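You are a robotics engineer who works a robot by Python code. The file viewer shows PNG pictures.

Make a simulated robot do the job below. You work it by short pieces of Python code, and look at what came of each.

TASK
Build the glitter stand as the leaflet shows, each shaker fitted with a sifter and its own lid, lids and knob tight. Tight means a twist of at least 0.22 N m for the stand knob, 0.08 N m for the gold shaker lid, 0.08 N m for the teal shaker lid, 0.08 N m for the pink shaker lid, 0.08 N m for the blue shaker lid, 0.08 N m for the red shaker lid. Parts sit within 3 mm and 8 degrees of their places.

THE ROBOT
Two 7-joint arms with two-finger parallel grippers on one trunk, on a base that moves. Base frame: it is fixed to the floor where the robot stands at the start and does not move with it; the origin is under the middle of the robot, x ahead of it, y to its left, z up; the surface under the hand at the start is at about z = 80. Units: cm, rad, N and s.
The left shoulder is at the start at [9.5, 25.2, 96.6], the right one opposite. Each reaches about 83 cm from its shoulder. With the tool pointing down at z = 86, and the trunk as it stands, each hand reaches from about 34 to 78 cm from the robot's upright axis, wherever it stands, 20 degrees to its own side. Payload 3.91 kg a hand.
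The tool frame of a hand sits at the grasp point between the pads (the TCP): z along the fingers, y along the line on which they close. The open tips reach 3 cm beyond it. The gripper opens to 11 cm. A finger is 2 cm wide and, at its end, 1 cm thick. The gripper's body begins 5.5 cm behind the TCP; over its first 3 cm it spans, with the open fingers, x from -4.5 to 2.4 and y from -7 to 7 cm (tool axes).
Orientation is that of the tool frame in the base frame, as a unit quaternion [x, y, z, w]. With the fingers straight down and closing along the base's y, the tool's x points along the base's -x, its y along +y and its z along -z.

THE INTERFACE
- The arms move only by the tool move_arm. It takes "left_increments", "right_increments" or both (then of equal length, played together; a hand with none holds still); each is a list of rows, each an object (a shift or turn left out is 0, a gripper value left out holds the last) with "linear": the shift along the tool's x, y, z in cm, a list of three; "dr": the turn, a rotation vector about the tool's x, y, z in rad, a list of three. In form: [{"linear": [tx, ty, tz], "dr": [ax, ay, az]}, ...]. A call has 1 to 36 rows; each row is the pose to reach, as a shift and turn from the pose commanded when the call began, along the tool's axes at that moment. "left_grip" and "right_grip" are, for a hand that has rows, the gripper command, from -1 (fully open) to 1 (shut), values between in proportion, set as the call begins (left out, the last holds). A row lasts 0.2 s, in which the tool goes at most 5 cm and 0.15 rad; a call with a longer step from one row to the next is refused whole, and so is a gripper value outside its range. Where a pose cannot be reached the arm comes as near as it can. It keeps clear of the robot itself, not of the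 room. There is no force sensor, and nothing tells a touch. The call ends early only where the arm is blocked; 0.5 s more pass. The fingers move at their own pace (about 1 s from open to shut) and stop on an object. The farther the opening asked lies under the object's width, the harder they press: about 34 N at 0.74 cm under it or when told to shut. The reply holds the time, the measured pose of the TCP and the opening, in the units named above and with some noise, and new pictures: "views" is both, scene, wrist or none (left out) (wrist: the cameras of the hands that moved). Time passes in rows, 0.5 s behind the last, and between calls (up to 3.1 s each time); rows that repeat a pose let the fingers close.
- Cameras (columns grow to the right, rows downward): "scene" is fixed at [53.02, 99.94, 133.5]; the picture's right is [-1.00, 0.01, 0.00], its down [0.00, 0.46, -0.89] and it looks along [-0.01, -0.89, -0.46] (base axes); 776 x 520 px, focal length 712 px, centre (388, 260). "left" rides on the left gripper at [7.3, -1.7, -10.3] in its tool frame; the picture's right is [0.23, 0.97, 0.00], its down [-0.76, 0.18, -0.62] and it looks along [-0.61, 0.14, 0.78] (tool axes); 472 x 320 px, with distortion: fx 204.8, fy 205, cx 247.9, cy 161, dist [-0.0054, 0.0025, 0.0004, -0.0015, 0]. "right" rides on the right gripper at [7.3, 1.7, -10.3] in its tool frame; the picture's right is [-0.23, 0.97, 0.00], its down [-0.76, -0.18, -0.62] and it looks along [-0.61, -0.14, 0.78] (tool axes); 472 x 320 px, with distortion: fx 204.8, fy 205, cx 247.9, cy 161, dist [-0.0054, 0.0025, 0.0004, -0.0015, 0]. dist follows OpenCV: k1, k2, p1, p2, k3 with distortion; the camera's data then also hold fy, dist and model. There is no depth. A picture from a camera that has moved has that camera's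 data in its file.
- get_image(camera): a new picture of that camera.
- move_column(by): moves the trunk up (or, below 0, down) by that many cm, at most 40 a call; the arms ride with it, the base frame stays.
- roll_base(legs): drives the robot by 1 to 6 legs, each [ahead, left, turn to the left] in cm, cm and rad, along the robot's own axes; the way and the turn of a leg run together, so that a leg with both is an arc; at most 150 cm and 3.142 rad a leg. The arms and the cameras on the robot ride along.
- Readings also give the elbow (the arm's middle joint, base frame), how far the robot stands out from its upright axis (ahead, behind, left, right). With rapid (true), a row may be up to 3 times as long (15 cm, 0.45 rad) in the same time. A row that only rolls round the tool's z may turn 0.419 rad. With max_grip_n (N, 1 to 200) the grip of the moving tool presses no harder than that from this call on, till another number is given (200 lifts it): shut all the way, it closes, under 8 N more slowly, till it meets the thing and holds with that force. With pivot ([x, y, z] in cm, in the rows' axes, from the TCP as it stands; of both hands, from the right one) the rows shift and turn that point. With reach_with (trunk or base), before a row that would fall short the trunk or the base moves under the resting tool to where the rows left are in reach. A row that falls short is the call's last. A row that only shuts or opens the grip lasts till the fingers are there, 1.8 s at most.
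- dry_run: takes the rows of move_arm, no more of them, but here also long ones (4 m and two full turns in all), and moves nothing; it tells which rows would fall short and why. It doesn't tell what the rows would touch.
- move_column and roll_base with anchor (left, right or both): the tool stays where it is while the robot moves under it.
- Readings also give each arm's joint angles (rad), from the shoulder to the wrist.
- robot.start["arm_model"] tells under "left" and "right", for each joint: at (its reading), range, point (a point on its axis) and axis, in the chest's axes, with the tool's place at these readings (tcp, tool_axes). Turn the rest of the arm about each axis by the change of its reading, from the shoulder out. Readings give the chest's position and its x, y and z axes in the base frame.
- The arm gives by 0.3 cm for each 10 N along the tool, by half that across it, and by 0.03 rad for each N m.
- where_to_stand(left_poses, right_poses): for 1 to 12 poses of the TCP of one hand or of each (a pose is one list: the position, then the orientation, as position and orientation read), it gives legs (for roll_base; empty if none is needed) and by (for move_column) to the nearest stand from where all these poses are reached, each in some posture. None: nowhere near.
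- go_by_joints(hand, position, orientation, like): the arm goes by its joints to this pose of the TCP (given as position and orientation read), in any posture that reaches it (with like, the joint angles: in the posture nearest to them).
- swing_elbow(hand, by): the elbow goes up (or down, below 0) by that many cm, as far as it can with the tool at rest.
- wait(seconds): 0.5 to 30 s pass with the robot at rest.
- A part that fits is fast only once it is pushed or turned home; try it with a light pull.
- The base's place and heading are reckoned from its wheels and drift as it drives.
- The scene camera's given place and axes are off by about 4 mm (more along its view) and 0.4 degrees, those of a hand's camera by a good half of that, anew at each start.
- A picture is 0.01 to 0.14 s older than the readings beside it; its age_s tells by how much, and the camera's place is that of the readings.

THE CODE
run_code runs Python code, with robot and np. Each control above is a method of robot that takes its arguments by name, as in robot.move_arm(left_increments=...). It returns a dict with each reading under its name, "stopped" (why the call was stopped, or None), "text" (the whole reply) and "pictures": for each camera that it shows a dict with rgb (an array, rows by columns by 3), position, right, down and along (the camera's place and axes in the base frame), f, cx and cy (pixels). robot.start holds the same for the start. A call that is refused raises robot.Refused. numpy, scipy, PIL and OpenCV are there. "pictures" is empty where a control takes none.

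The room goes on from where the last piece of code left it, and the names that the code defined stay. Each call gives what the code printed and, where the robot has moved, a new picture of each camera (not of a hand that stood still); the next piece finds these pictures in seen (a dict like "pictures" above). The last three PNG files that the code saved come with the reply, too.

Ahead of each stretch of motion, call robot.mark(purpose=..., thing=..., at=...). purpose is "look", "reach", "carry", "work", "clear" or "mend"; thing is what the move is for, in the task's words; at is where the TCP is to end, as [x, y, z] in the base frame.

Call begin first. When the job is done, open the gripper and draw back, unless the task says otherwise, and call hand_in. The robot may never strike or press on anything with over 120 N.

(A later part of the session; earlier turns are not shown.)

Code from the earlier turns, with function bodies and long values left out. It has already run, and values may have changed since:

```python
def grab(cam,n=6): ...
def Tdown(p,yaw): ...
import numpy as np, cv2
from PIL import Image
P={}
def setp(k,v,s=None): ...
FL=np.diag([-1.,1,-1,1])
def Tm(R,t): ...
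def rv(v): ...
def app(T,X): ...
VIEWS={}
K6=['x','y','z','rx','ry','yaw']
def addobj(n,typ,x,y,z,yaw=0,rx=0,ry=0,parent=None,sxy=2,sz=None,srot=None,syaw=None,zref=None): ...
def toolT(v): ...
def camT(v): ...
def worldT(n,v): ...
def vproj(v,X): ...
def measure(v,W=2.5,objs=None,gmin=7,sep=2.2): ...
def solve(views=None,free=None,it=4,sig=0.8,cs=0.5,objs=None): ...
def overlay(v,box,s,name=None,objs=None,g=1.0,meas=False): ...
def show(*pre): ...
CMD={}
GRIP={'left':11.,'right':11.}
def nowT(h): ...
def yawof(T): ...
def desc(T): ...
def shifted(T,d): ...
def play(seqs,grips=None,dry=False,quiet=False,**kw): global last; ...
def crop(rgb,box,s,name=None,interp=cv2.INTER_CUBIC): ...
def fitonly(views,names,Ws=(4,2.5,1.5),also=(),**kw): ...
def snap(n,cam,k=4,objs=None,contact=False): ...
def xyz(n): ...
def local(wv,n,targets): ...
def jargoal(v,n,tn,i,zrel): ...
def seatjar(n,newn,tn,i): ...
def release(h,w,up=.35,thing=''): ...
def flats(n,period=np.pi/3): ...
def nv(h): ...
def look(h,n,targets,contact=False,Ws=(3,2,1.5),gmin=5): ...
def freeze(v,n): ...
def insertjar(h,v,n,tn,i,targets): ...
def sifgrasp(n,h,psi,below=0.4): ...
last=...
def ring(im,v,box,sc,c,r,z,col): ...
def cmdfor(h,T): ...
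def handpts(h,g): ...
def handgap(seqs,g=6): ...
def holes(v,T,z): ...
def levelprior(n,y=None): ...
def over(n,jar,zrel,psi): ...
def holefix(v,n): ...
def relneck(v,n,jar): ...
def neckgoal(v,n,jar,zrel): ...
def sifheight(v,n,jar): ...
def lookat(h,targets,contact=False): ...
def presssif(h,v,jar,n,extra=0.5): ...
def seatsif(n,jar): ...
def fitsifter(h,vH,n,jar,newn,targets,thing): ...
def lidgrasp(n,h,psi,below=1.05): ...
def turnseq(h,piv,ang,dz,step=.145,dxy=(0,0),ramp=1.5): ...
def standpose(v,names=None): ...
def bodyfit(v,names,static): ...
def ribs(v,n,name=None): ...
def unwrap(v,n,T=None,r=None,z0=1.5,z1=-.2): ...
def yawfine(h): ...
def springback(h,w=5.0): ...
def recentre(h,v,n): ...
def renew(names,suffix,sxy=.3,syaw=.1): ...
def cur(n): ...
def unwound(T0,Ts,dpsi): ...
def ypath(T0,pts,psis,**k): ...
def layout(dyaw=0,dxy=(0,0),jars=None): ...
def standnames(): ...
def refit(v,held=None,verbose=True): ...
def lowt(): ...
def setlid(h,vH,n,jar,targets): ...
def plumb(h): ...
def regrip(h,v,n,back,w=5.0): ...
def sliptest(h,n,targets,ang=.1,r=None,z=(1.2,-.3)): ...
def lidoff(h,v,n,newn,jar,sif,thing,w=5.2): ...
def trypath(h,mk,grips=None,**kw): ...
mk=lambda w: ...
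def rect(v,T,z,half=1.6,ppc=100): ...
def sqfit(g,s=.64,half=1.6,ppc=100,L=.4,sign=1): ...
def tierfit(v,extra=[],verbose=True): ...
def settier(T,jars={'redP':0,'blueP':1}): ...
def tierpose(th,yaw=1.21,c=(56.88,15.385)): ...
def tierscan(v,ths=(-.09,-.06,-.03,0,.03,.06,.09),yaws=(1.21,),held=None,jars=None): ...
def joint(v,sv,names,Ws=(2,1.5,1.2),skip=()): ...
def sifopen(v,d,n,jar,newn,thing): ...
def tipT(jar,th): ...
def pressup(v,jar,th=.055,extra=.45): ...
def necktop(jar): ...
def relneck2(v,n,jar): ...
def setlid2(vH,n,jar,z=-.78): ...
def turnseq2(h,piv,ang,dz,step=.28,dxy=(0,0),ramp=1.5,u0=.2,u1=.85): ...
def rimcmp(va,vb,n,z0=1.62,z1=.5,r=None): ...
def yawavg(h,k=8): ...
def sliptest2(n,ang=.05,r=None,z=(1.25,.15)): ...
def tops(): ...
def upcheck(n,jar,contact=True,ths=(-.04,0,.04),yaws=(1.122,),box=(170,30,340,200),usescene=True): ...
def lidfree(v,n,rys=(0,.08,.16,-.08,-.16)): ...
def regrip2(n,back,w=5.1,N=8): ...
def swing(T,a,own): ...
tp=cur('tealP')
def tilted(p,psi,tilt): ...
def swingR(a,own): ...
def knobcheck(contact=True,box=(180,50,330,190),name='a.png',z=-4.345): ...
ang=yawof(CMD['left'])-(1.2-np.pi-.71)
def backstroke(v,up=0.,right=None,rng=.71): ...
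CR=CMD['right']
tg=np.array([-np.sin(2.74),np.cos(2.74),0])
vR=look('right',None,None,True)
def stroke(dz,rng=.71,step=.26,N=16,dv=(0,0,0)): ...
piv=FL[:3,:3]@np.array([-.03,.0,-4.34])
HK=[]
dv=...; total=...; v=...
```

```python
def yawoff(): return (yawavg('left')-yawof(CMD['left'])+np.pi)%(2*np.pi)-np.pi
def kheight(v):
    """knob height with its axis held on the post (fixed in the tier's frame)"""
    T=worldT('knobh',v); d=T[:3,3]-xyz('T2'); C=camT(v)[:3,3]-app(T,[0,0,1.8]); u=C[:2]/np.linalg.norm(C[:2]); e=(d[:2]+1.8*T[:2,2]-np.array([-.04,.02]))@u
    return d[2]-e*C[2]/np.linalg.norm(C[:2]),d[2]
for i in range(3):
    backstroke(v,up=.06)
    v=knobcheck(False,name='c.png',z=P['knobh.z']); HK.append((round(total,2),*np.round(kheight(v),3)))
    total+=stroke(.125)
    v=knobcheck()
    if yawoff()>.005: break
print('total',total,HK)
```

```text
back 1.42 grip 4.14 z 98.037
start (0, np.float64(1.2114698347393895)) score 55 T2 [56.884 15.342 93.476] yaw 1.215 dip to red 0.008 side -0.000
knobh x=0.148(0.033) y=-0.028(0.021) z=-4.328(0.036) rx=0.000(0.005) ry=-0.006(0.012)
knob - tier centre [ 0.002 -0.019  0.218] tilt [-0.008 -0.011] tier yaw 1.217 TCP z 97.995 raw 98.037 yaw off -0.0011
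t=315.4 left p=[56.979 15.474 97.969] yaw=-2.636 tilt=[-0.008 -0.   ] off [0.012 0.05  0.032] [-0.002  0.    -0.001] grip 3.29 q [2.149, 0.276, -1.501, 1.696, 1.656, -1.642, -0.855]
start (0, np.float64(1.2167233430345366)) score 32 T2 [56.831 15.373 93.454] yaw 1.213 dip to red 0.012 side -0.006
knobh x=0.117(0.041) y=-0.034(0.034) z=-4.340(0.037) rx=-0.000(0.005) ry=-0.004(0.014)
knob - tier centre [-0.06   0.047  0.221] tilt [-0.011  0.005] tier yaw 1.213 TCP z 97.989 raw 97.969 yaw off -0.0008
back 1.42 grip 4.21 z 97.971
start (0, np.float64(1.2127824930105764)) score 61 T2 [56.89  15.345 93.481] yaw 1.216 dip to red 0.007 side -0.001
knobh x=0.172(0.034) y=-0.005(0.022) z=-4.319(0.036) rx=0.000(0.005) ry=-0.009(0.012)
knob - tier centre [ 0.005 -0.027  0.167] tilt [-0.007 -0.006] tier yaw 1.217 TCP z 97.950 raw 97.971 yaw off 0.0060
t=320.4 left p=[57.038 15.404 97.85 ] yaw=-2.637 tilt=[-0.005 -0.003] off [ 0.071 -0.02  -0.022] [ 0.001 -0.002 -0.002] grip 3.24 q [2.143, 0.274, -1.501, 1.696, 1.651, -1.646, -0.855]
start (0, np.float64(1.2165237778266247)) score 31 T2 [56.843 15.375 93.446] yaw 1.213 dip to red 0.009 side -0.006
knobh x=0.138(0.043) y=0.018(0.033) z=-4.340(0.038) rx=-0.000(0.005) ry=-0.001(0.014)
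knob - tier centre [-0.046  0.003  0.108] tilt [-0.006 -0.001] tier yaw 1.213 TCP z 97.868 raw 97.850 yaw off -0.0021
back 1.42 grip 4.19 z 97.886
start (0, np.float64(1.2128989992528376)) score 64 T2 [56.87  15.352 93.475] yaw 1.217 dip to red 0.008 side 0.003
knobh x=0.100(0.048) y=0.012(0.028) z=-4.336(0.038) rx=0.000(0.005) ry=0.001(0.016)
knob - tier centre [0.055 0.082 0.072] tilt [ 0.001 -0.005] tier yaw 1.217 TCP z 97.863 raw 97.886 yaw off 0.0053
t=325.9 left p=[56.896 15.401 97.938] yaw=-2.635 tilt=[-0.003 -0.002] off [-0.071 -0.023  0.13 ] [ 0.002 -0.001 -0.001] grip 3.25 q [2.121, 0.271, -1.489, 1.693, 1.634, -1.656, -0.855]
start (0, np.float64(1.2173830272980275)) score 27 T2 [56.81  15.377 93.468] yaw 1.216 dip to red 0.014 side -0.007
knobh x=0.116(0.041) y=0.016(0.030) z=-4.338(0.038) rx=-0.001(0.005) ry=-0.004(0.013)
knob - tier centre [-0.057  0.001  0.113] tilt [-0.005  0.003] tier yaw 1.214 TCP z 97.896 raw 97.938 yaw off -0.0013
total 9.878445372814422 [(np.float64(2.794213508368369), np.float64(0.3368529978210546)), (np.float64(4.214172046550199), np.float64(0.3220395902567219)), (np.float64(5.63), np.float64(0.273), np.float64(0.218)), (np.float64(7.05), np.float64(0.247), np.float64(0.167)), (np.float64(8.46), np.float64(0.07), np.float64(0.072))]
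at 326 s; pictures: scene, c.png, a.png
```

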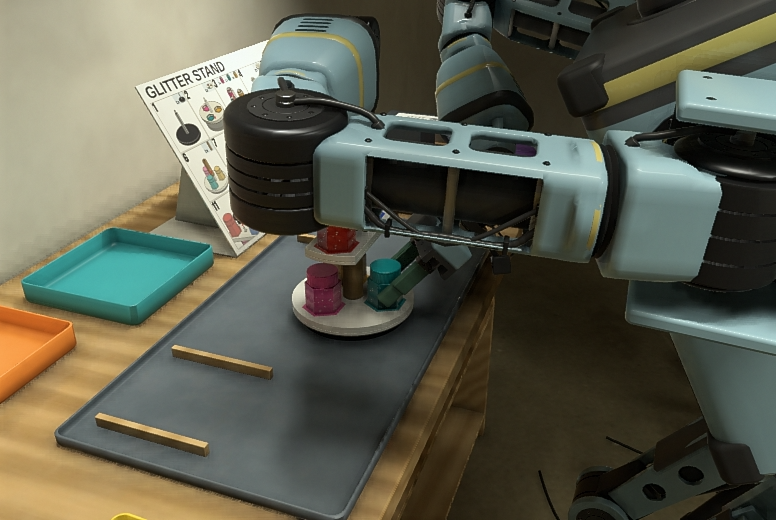

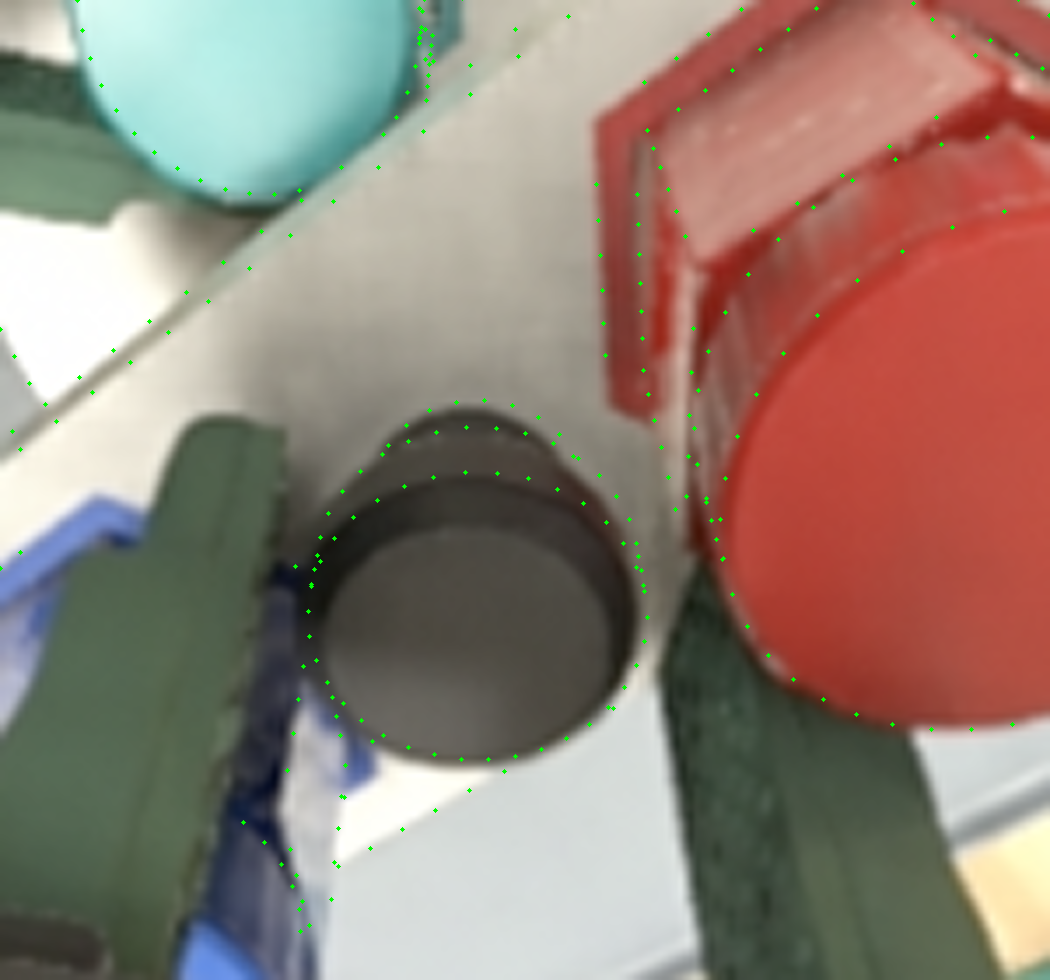

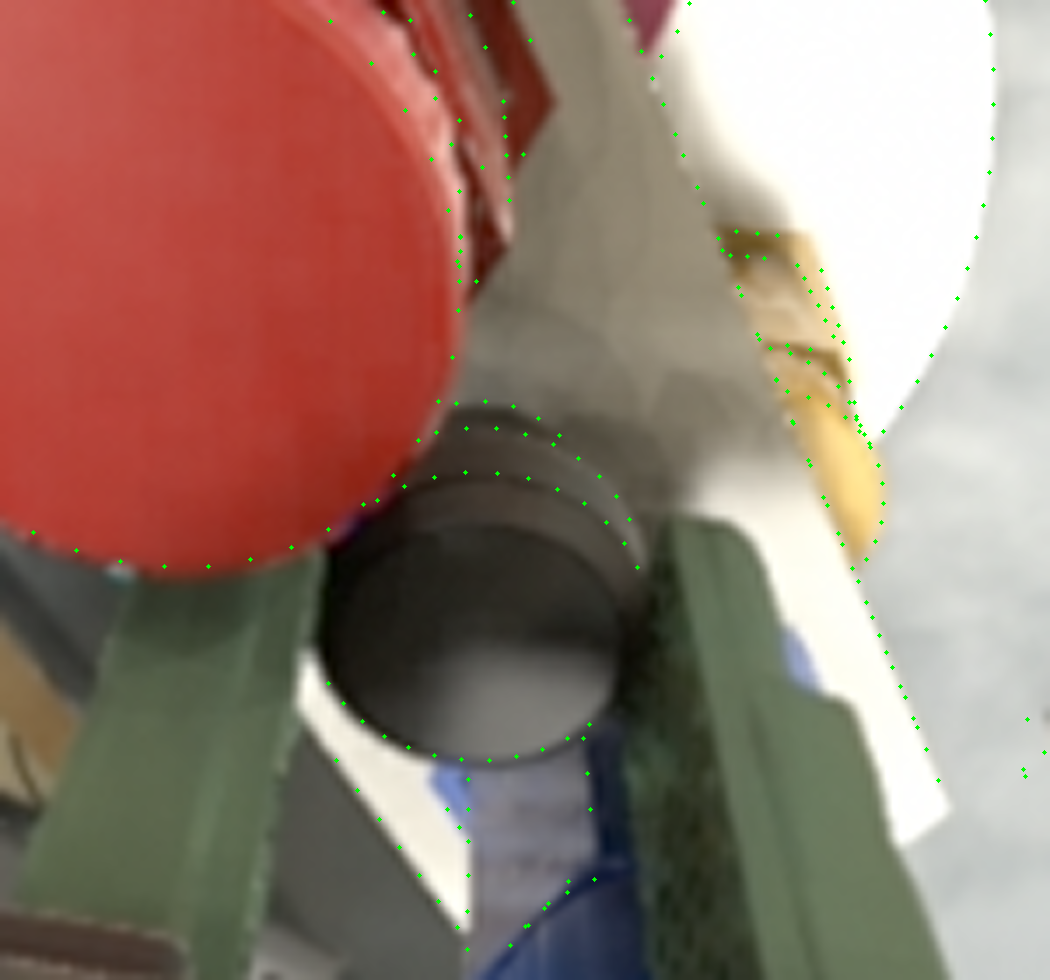

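```python
Ks=[k for k in VIEWS if VIEWS[k]['cam']=='left' and 'knobh' in VIEWS[k]['objs'] and toolT(VIEWS[k])[1,3]<20][1:]
print(Ks)
ups=['T2','redP','blueP','redLP','blueLP']; low=[m for m in standnames() if m!='SPC']
for m in('knobW',): pass
KW={}
for k in Ks:
    a=VIEWS[k]; n='kW'+k; KW[k]=n; z=toolT(a)[2,3]-4.34
    addobj(n,'knob',56.84,15.38,z,0,sxy=.3,sz=.3)
    a['keep']=list(a['objs']); a['objs']=[n if m=='knobh' else m for m in a['objs']]; a['blocks']=[]
for k in Ks:
    a=VIEWS[k]; n=KW[k]
    T=toolT(a)@FL@Tm(np.eye(3),[0.03,0,-4.34]); P[n+'.x'],P[n+'.y'],P[n+'.z']=T[:3,3]
for W in(3,2,1.5,1.2):
    for k in Ks: measure(VIEWS[k],W,objs=ups+low+[KW[k]],gmin=4)
    res=solve(Ks,free=lambda q:(q.split('.')[0] in ups+list(KW.values())+['v'+k for k in Ks]) and q.split('.')[1] in K6+['t0','t1','t2','r0','r1','r2'],cs=W/3,it=3)
show('T2')
rows=[]
for k in Ks:
    a=VIEWS[k]; n=KW[k]; h=xyz(n)+[0,0,2.3]; C=camT(a)[:3,3]; d=(h-C)/np.linalg.norm(h-C); rows.append((k,C,d,yawof(toolT(a)),xyz(n),a['grip']))
A_=[];b_=[]
for k,C,d,y,p,g in rows:
    nrm=np.array([-d[1],d[0]])/np.hypot(*d[:2]); A_.append(nrm); b_.append(nrm@C[:2])
pxy=np.linalg.lstsq(np.array(A_),np.array(b_),rcond=None)[0]; print('post',pxy.round(3))
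for k,C,d,y,p,g in rows:
    s=((pxy-C[:2])@d[:2])/(d[:2]@d[:2]); q=C+s*d
    print(k,'yaw %.2f grip %.1f'%(y,g),'free fit',p.round(3),'on axis: height over tier %.3f'%(q[2]-2.3-xyz('T2')[2]),'side %.3f'%np.linalg.norm(q[:2]-pxy),'TCP %.3f'%toolT(VIEWS[k])[2,3])
```

```text
['L238', 'L239', 'L240', 'L242', 'L243', 'L244', 'L245', 'L246', 'L247', 'L248', 'L249', 'L250', 'L251', 'L252', 'L253']
T2 x=56.831(0.005) y=15.337(0.007) z=93.448(0.018) rx=-0.005(0.003) ry=0.008(0.004) yaw=1.212(0.001)
post [56.777 15.367]
L238 yaw -1.27 grip 3.2 free fit [56.813 15.359 94.167] on axis: height over tier 0.760 side 0.027 TCP 98.570
L239 yaw -1.27 grip 3.2 free fit [56.742 15.385 93.902] on axis: height over tier 0.399 side 0.021 TCP 98.293
L240 yaw -2.65 grip 3.2 free fit [56.841 15.365 93.985] on axis: height over tier 0.463 side 0.044 TCP 98.299
L242 yaw -1.23 grip 4.1 free fit [56.77  15.375 93.857] on axis: height over tier 0.391 side 0.002 TCP 98.253
L243 yaw -2.65 grip 3.3 free fit [56.86  15.375 93.94 ] on axis: height over tier 0.386 side 0.050 TCP 98.225
L244 yaw -1.22 grip 4.1 free fit [56.785 15.348 93.82 ] on axis: height over tier 0.405 side 0.004 TCP 98.113
L245 yaw -2.64 grip 3.3 free fit [56.818 15.44  93.804] on axis: height over tier 0.228 side 0.026 TCP 98.116
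L246 yaw -1.22 grip 4.2 free fit [56.777 15.36  93.806] on axis: height over tier 0.368 side 0.004 TCP 98.142
L247 yaw -2.64 grip 3.2 free fit [56.869 15.407 93.872] on axis: height over tier 0.273 side 0.033 TCP 98.068
L248 yaw -1.22 grip 4.1 free fit [56.792 15.339 93.775] on axis: height over tier 0.377 side 0.003 TCP 98.032
L249 yaw -2.64 grip 3.3 free fit [56.772 15.412 93.638] on axis: height over tier 0.149 side 0.037 TCP 97.965
L250 yaw -1.21 grip 4.2 free fit [56.798 15.34  93.728] on axis: height over tier 0.335 side 0.002 TCP 97.955
L251 yaw -2.64 grip 3.2 free fit [56.756 15.428 93.595] on axis: height over tier 0.108 side 0.060 TCP 97.853
L252 yaw -1.21 grip 4.2 free fit [56.795 15.342 93.714] on axis: height over tier 0.314 side 0.002 TCP 97.893
L253 yaw -2.64 grip 3.2 free fit [56.837 15.428 93.697] on axis: height over tier 0.113 side 0.005 TCP 97.831
at 326 s; pictures: none, as the robot has not moved
```

```python
op=[k for k in Ks if VIEWS[k]['grip']>4]
ims=[]
for k in [op[0],op[2],op[-1]]:
    overlay(VIEWS[k],(215,95,285,165),8,'tmp.png',g=.7,meas=False); ims.append(np.array(Image.open('tmp.png').convert('RGB')))
Image.fromarray(np.hstack(ims)).save('a.png')
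# profile along the ray direction through the knob's axis, on the tier's plane
out=[]
for k in op:
    a=VIEWS[k]; C=camT(a)[:3,3]; u=C[:2]-pxy; u/=np.linalg.norm(u); w=np.array([-u[1],u[0]])
    s=np.arange(-5,3,.01); t=np.linspace(-.25,.25,11)
    X=np.stack([pxy[0]+s[None]*u[0]+t[:,None]*w[0],pxy[1]+s[None]*u[1]+t[:,None]*w[1],np.full((11,len(s)),xyz('T2')[2])],-1).reshape(-1,3)
    uv=vproj(a,X).reshape(11,-1,2).astype(np.float32); im=a['img'] if 'img' in a else a['p']['rgb'].astype(np.float32); g=cv2.remap(np.asarray(im,np.float32).mean(2),uv[...,0],uv[...,1],cv2.INTER_CUBIC).mean(0)
    d=np.gradient(g); 
    def edge(lo,hi,sg):
        m=(s>lo)&(s<hi); e=np.clip(sg*d[m]-.4*(sg*d[m]).max(),0,None); return (e*s[m]).sum()/e.sum()
    e1=edge(.5,1.6,1); e2=edge(-4.8,-3.2,-1); D=np.linalg.norm(C[:2]-pxy); H=C[2]-xyz('T2')[2]
    # heights that explain the near stem edge and the far top edge
    h1=H*(1-(D-P['k.rs'])/(D-e1)); h2=H*(1-(D+P['k.r'])/(D-e2))-P['k.h2']
    print(k,'edges %.3f %.3f'%(e1,e2),'height from near edge %.3f, from far edge %.3f'%(h1,h2))
```

```text
L242 edges 0.983 -3.994 height from near edge 0.464, from far edge 0.386
L244 edges 0.974 -4.041 height from near edge 0.471, from far edge 0.376
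L246 edges 0.972 -4.005 height from near edge 0.482, from far edge 0.361
L248 edges 0.978 -4.069 height from near edge 0.453, from far edge 0.359
L250 edges 1.009 -4.016 height from near edge 0.391, from far edge 0.315
L252 edges 1.022 -4.019 height from near edge 0.359, from far edge 0.301
at 326 s; pictures: tmp.png, a.png
```

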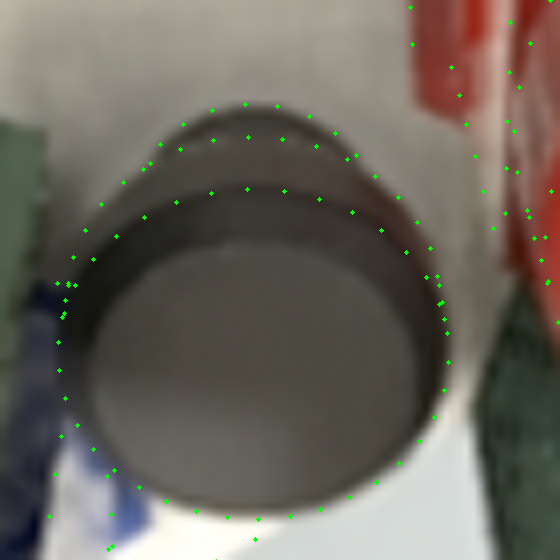

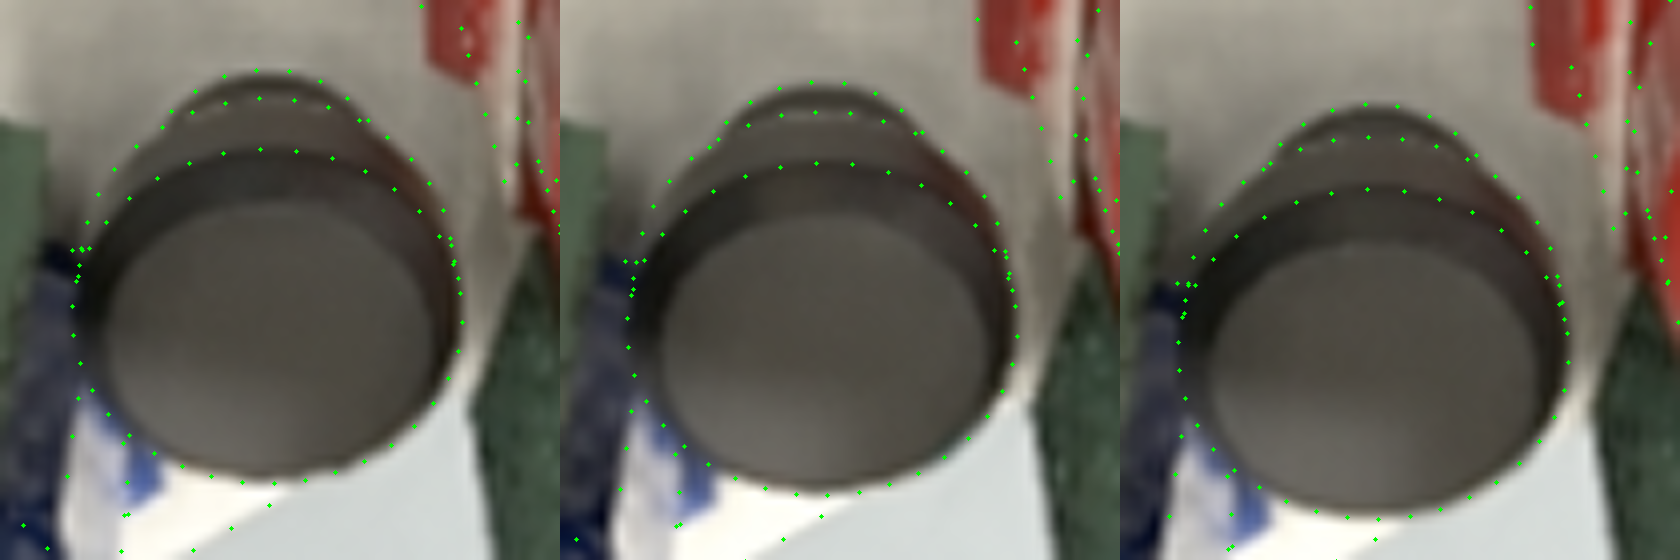

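```python
for k in Ks: VIEWS[k]['objs']=VIEWS[k]['keep']; VIEWS[k]['blocks']=[]
def lagtest(a=.04):
    h='left'; va=look(h,None,None,True); va['img']=grab(h,12)['f32']; y0=yawavg(h); q0=np.array(last['left_joint angles'])
    play({h:turnseq2(h,piv,a,0,step=.06,ramp=1)})
    v=look(h,None,None,True); v['img']=grab(h,12)['f32']; print('hand turned %.4f of %.3f; lag %.4f'%(y0-yawavg(h),a,yawoff())); return va,v
va,v=lagtest()
ims=[crop(np.clip(255*(a['img']/255)**.5,0,255).astype(np.uint8),(215,95,285,165),9) for a in(va,v)]; Image.fromarray(np.hstack(ims)).save('a.png')
```

```text
t=326.6 left p=[56.934 15.475 97.905] yaw=-2.675 tilt=[-0.004 -0.002] off [-0.033  0.05   0.098] [ 0.002 -0.002 -0.001] grip 3.25 q [2.119, 0.271, -1.487, 1.693, 1.632, -1.658, -0.894]
hand turned 0.0399 of 0.040; lag -0.0012
at 327 s; pictures: scene, a.png
```

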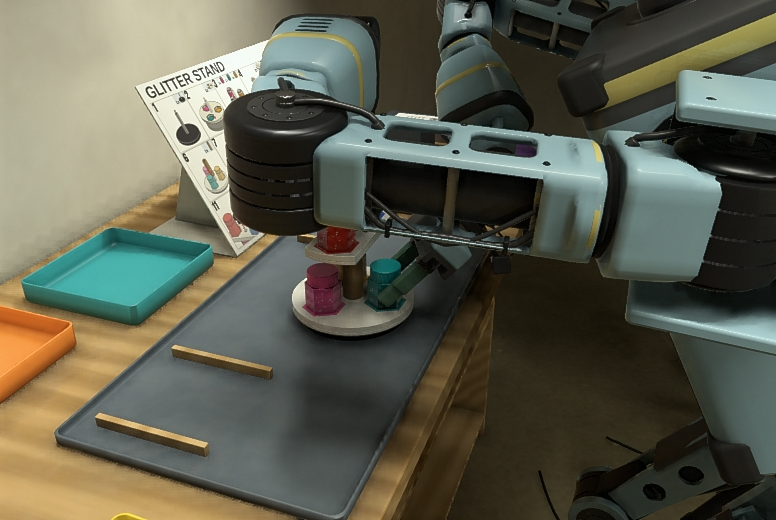

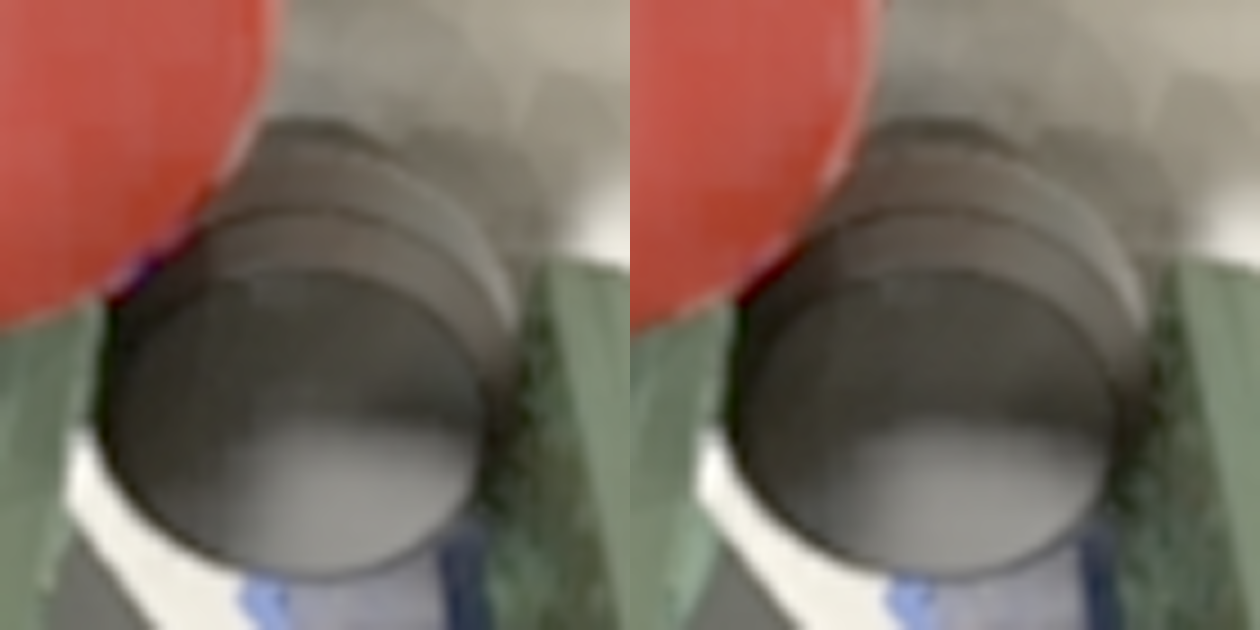

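```python
robot.mark(purpose='work',thing='stand knob (light pull to check the thread)',at=(CMD['left'][:3,3]+[0,0,.45]).round(1).tolist())
va=v; C0=CMD['left'].copy(); play({'left':[shifted(C0,[0,0,.25]),shifted(C0,[0,0,.45])]})
v=look('left',None,None,True); v['img']=grab('left',12)['f32']
for a in(va,v):
    a['blocks']=[]
    for W in(3,2,1.2):
        measure(a,W,objs=ups+low,gmin=4); solve([a['n']],free=lambda q:q.startswith('v'+a['n']+'.'),cs=W/3,it=3)
    print('TCP against the stand',toolT(a)[:3,3].round(3),'reading',a['raw'][:3,3].round(3))
ims=[crop(np.clip(255*(a['img']/255)**.6,0,255).astype(np.uint8),(190,55,310,175),6) for a in(va,v)]; Image.fromarray(np.hstack(ims)).save('a.png')
```

```text
t=327.2 left p=[56.939 15.471 97.905] yaw=-2.676 tilt=[-0.003 -0.002] off [-0.029  0.046 -0.352] [ 0.002 -0.002 -0.002] grip 3.25 q [2.119, 0.271, -1.485, 1.695, 1.632, -1.66, -0.894]
TCP against the stand [56.847 15.424 97.807] reading [56.934 15.475 97.905]
TCP against the stand [56.85  15.422 97.81 ] reading [56.939 15.471 97.905]
at 327 s; pictures: scene, a.png
```

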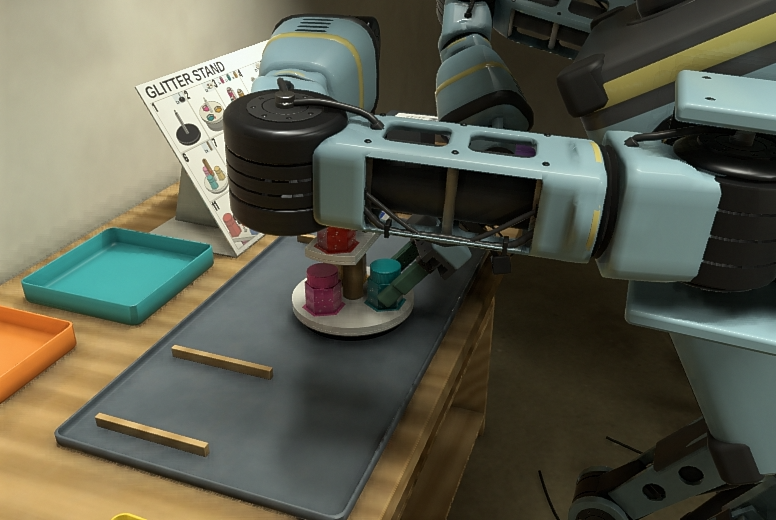

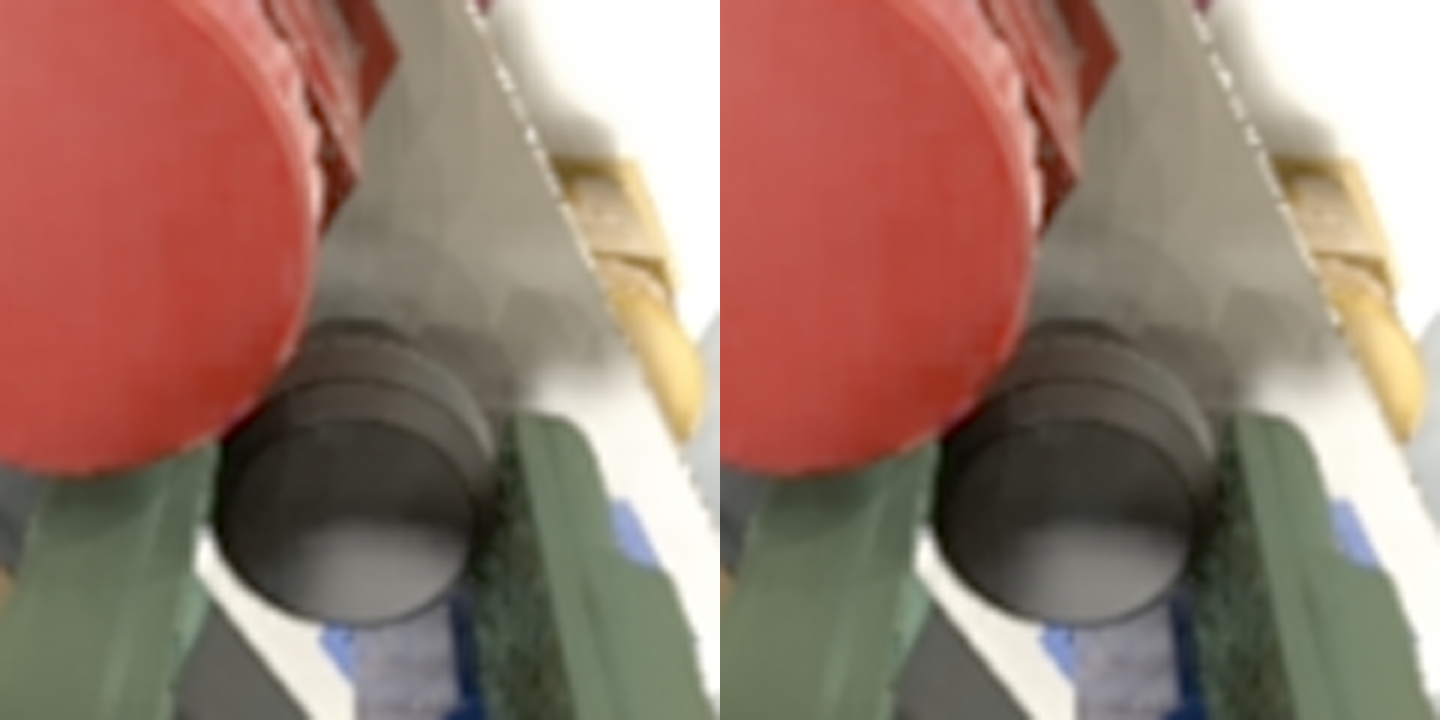

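```python
robot.mark(purpose='work',thing='stand knob (screw tight)',at=[56.9,15.4,97.8])
KC=np.array([56.95,15.39]); KZ=98.1
def kpose(psi,z): return Tdown([KC[0],KC[1],z],psi)@Tm(rv(TILT),[0,0,0])
TILT=np.zeros(3); C_=CMD['left']; print(desc(C_))
def openheight(a):
    a['blocks']=[]
    for W in(3,2,1.2):
        measure(a,W,objs=ups+low,gmin=4); solve([a['n']],free=lambda q:q.startswith('v'+a['n']+'.'),cs=W/3,it=3)
    C=camT(a)[:3,3]; u=C[:2]-pxy; u/=np.linalg.norm(u); w=np.array([-u[1],u[0]]); s=np.arange(-5,3,.01); t=np.linspace(-.25,.25,11)
    X=np.stack([pxy[0]+s[None]*u[0]+t[:,None]*w[0],pxy[1]+s[None]*u[1]+t[:,None]*w[1],np.full((11,len(s)),xyz('T2')[2])],-1).reshape(-1,3)
    uv=vproj(a,X).reshape(11,-1,2).astype(np.float32); g=cv2.remap(np.asarray(a['img'],np.float32).mean(2),uv[...,0],uv[...,1],cv2.INTER_CUBIC).mean(0); d=np.gradient(g)
    def edge(lo,hi,sg):
        m=(s>lo)&(s<hi); e=np.clip(sg*d[m]-.4*(sg*d[m]).max(),0,None); return (e*s[m]).sum()/e.sum()
    e1=edge(.5,1.6,1); e2=edge(-4.8,-3.2,-1); D=np.linalg.norm(C[:2]-pxy); H=C[2]-xyz('T2')[2]
    return H*(1-(D-P['k.rs'])/(D-e1)),H*(1-(D+P['k.r'])/(D-e2))-P['k.h2']
def cycle(z,dz=.06,rng=.71):
    h='left'; C_=CMD[h]; mid=P['T2.yaw']-np.pi; y0=yawof(C_); p0=C_[:3,3]; p1=np.array([*KC,z])
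    def at(psi,p): R=rv([0,0,psi-y0])@C_[:3,:3]; return Tm(R,p)
    us=[0,0,.09,.34,.6,.86,1]; play({h:[at(y0+(mid+rng-y0)*u,p0+(p1-p0)*min(1,(k+1)/2)) for k,u in enumerate(us)]},{h:4.15},quiet=True)
    a=snap(nv(h),h,k=8); hh=openheight(a); g0=GRIP[h]
    left=[1.42,1.42,1.42,1.30,1.02,.72,.42,.18,.07,.03,0]
    play({h:[at(mid-rng+l*2*rng/1.42,p1-[0,0,dz*(1-l/1.42)]) for l in left]},{h:0},max_grip_n=16,quiet=True)
    lag=yawoff(); print('open %.2f height %.3f %.3f TCP %.2f | grip %.2f lag %.4f z %.3f'%(g0,*hh,toolT(a)[2,3],GRIP[h],lag,nowT(h)[2,3])); return a,lag
total=9.92
for i in range(3):
    a,lag=cycle(KZ); KZ-=.025; total+=1.42
    if lag>.006: break
v=knobcheck(); print(total); overlay(a,(180,50,330,190),7,'c.png',g=.7)
```

```text
p=[56.968 15.425 98.257] yaw=-2.674 tilt=[-0.006 -0.   ]
open 4.14 height 0.354 0.268 TCP 98.06 | grip 3.27 lag -0.0040 z 97.979
open 4.16 height 0.397 0.290 TCP 98.13 | grip 3.26 lag -0.0050 z 98.117
open 4.18 height 0.305 0.231 TCP 98.07 | grip 3.26 lag -0.0019 z 97.996
start (0, np.float64(1.2118258610318464)) score 30 T2 [56.876 15.382 93.438] yaw 1.214 dip to red 0.008 side -0.002
knobh x=0.042(0.042) y=-0.027(0.038) z=-4.345(0.038) rx=0.000(0.005) ry=-0.008(0.014)
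knob - tier centre [0.006 0.093 0.233] tilt [-0.007  0.007] tier yaw 1.216 TCP z 98.009 raw 97.996 yaw off -0.0019
14.18
at 343 s; pictures: scene, a.png, c.png
```

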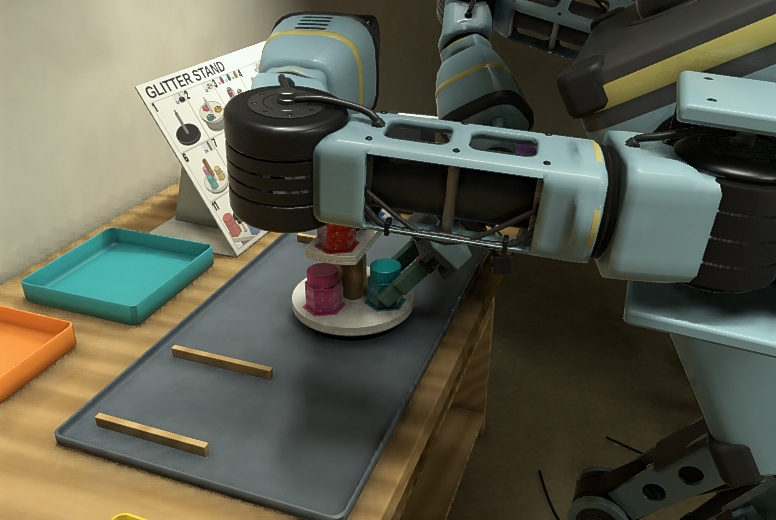

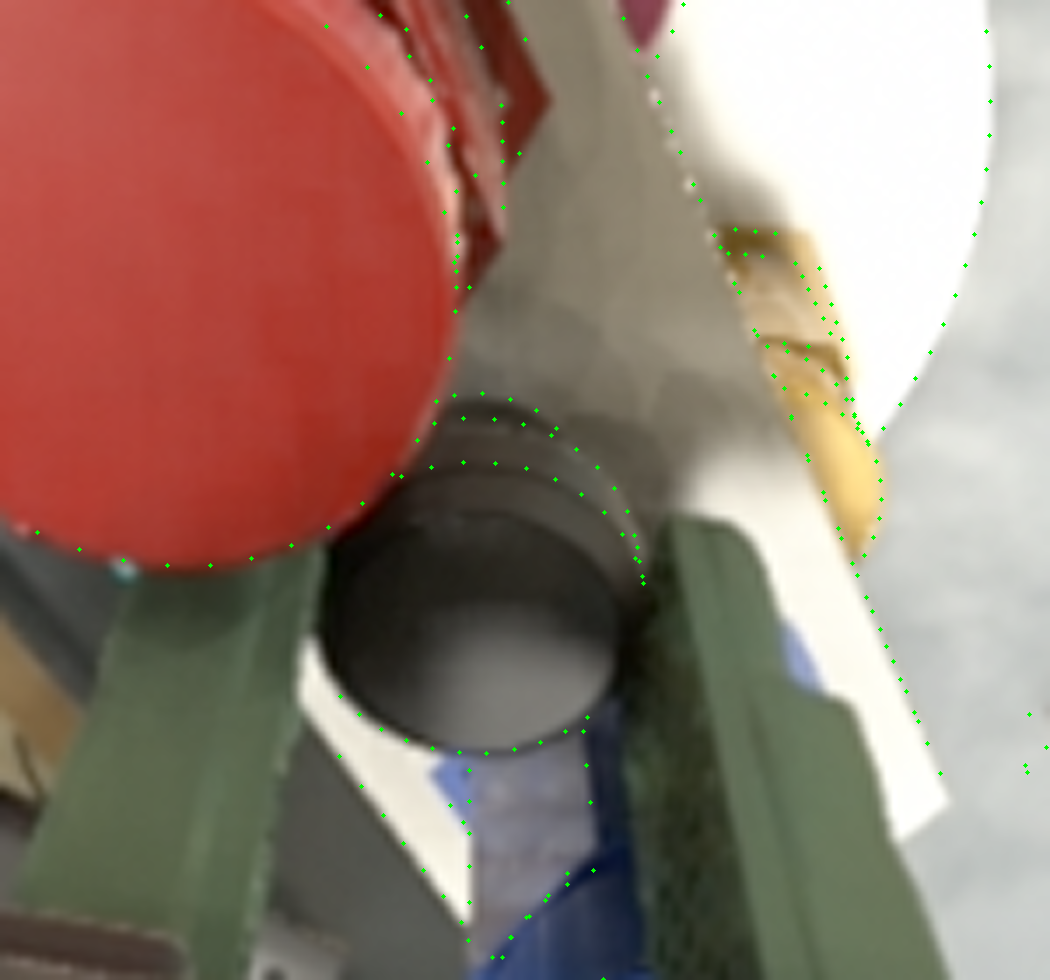

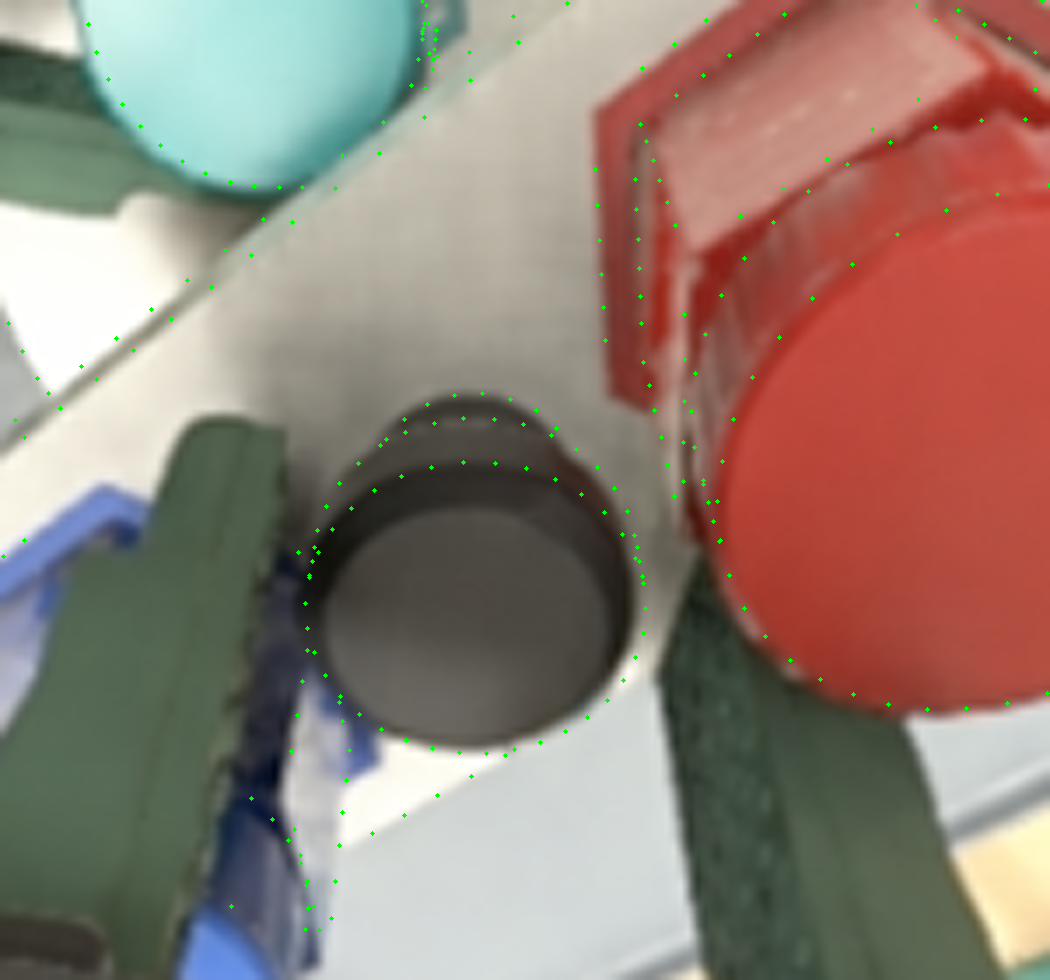

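```python
for i in range(4):
    a,lag=cycle(KZ,dz=.05,rng=.74); KZ-=.02; total+=1.48
    if lag>.005: break
v=knobcheck(z=P['knobh.z']); print(total); overlay(a,(180,50,330,190),7,'c.png',g=.7)
```

```text
open 4.13 height 0.409 0.292 TCP 98.01 | grip 3.27 lag -0.0008 z 97.927
open 4.20 height 0.198 0.141 TCP 97.99 | grip 3.27 lag -0.0024 z 98.079
open 4.18 height 0.187 0.116 TCP 97.96 | grip 3.24 lag 0.0006 z 97.924
open 4.15 height 0.139 0.103 TCP 98.02 | grip 3.31 lag 0.0085 z 98.002
start (0, np.float64(1.2162733691541188)) score 24 T2 [56.832 15.377 93.482] yaw 1.211 dip to red 0.002 side -0.004
knobh x=0.102(0.043) y=-0.023(0.040) z=-4.342(0.038) rx=-0.000(0.005) ry=-0.004(0.014)
knob - tier centre [0.013 0.074 0.101] tilt [-0.013  0.005] tier yaw 1.213 TCP z 97.902 raw 98.002 yaw off 0.0085
20.1
at 364 s; pictures: scene, a.png, c.png
```

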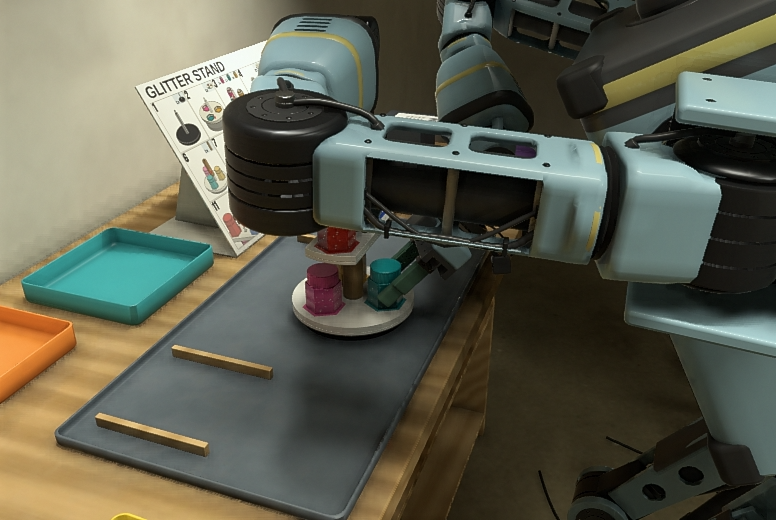

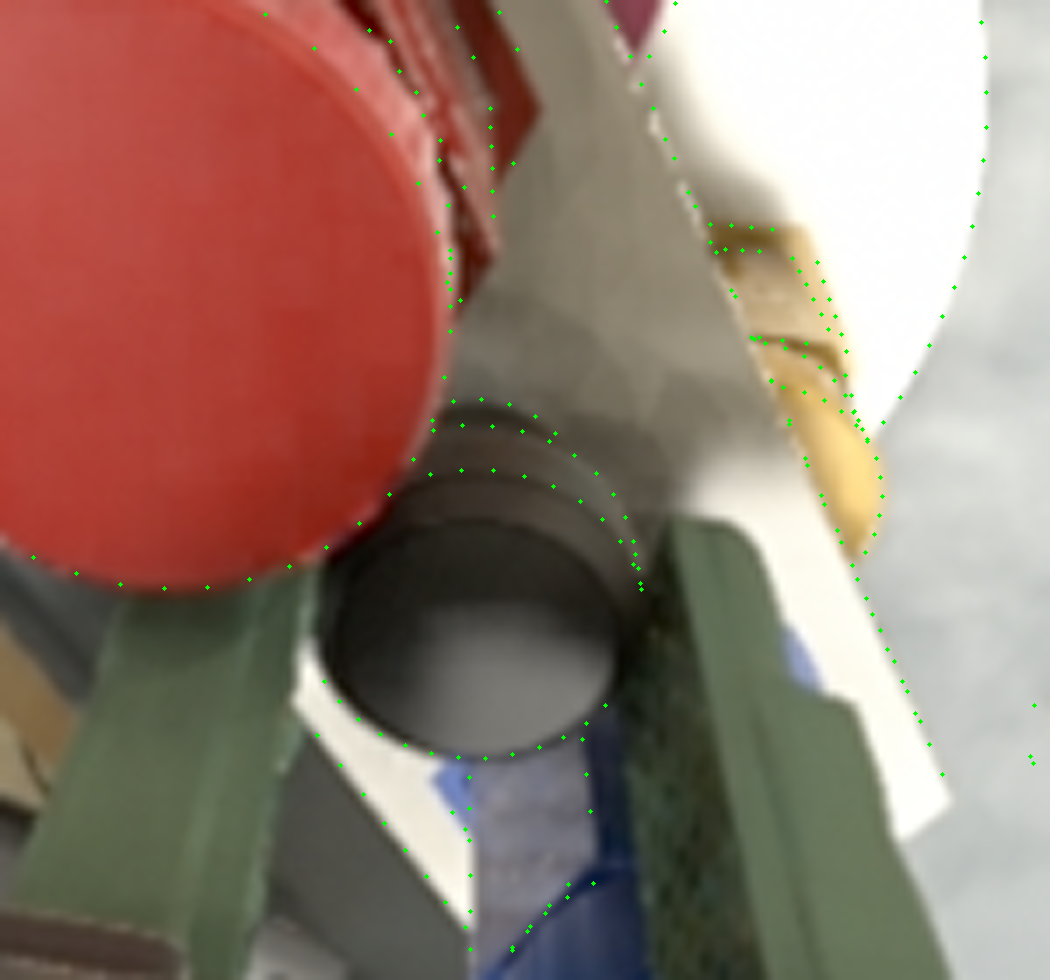

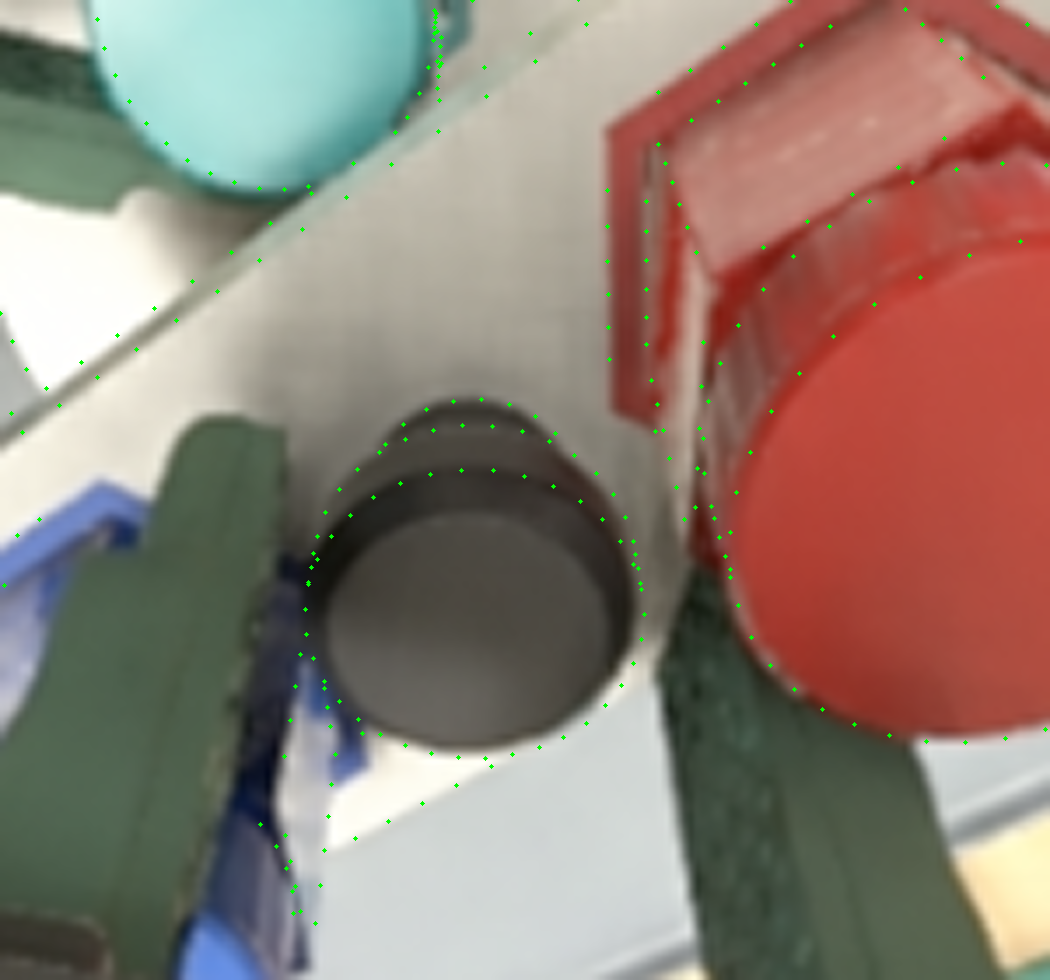

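```python
h='left'; C_=CMD[h]; mid=P['T2.yaw']-np.pi; y0=yawof(C_); p0=C_[:3,3]; p1=np.array([*KC,97.93]); ya=yawavg(h)
def at(psi,p): R=rv([0,0,psi-y0])@C_[:3,:3]; return Tm(R,p)
play({h:[at(y0+(mid+.3-y0)*u,p0+(p1-p0)*min(1,(k+1)/2)) for k,u in enumerate([0,0,.12,.45,.8,1])]},{h:4.15},quiet=True)
a=snap(nv(h),h,k=8); print('height',np.round(openheight(a),3),'lag when free %.4f'%yawoff())
left=[.5,.5,.5,.46,.37,.27,.18,.11,.06,.025,0]
play({h:[at(mid-.2+l,p1-[0,0,.1*min(1,(.5-l)/.2)]) for l in left]},{h:0},max_grip_n=20)
print('lag %.4f'%yawoff())
v=knobcheck(z=-4.38)
vR=look('right',None,None,True); refit(vR,verbose=False); show(cur('T1'),tp); overlay(vR,(100,0,400,220),4,'b.png')
```

```text
height [0.176 0.253] lag when free 0.0045
t=368.4 left p=[56.908 15.426 97.846] yaw=-2.120 tilt=[-0.008  0.   ] off [-0.042  0.036  0.016] [-0.003  0.004  0.009] grip 3.28 q [2.142, 0.274, -1.511, 1.695, 1.653, -1.634, -0.339]
lag 0.0092
start (0, np.float64(1.212720271643141)) score 22 T2 [56.855 15.367 93.437] yaw 1.222 dip to red 0.016 side -0.000
knobh x=0.089(0.052) y=-0.000(0.037) z=-4.372(0.038) rx=0.000(0.005) ry=0.001(0.018)
knob - tier centre [-0.037  0.048  0.044] tilt [-0.007 -0.   ] tier yaw 1.218 TCP z 97.818 raw 97.846 yaw off 0.0092
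T1_b x=56.759(0.048) y=15.248(0.030) z=83.542(0.016) yaw=2.748(0.004)
tealP_b x=52.407(0.058) y=17.011(0.045) z=82.819(0.022) yaw=2.685(0.028)
at 368 s; pictures: scene, left, a.png, b.png
```

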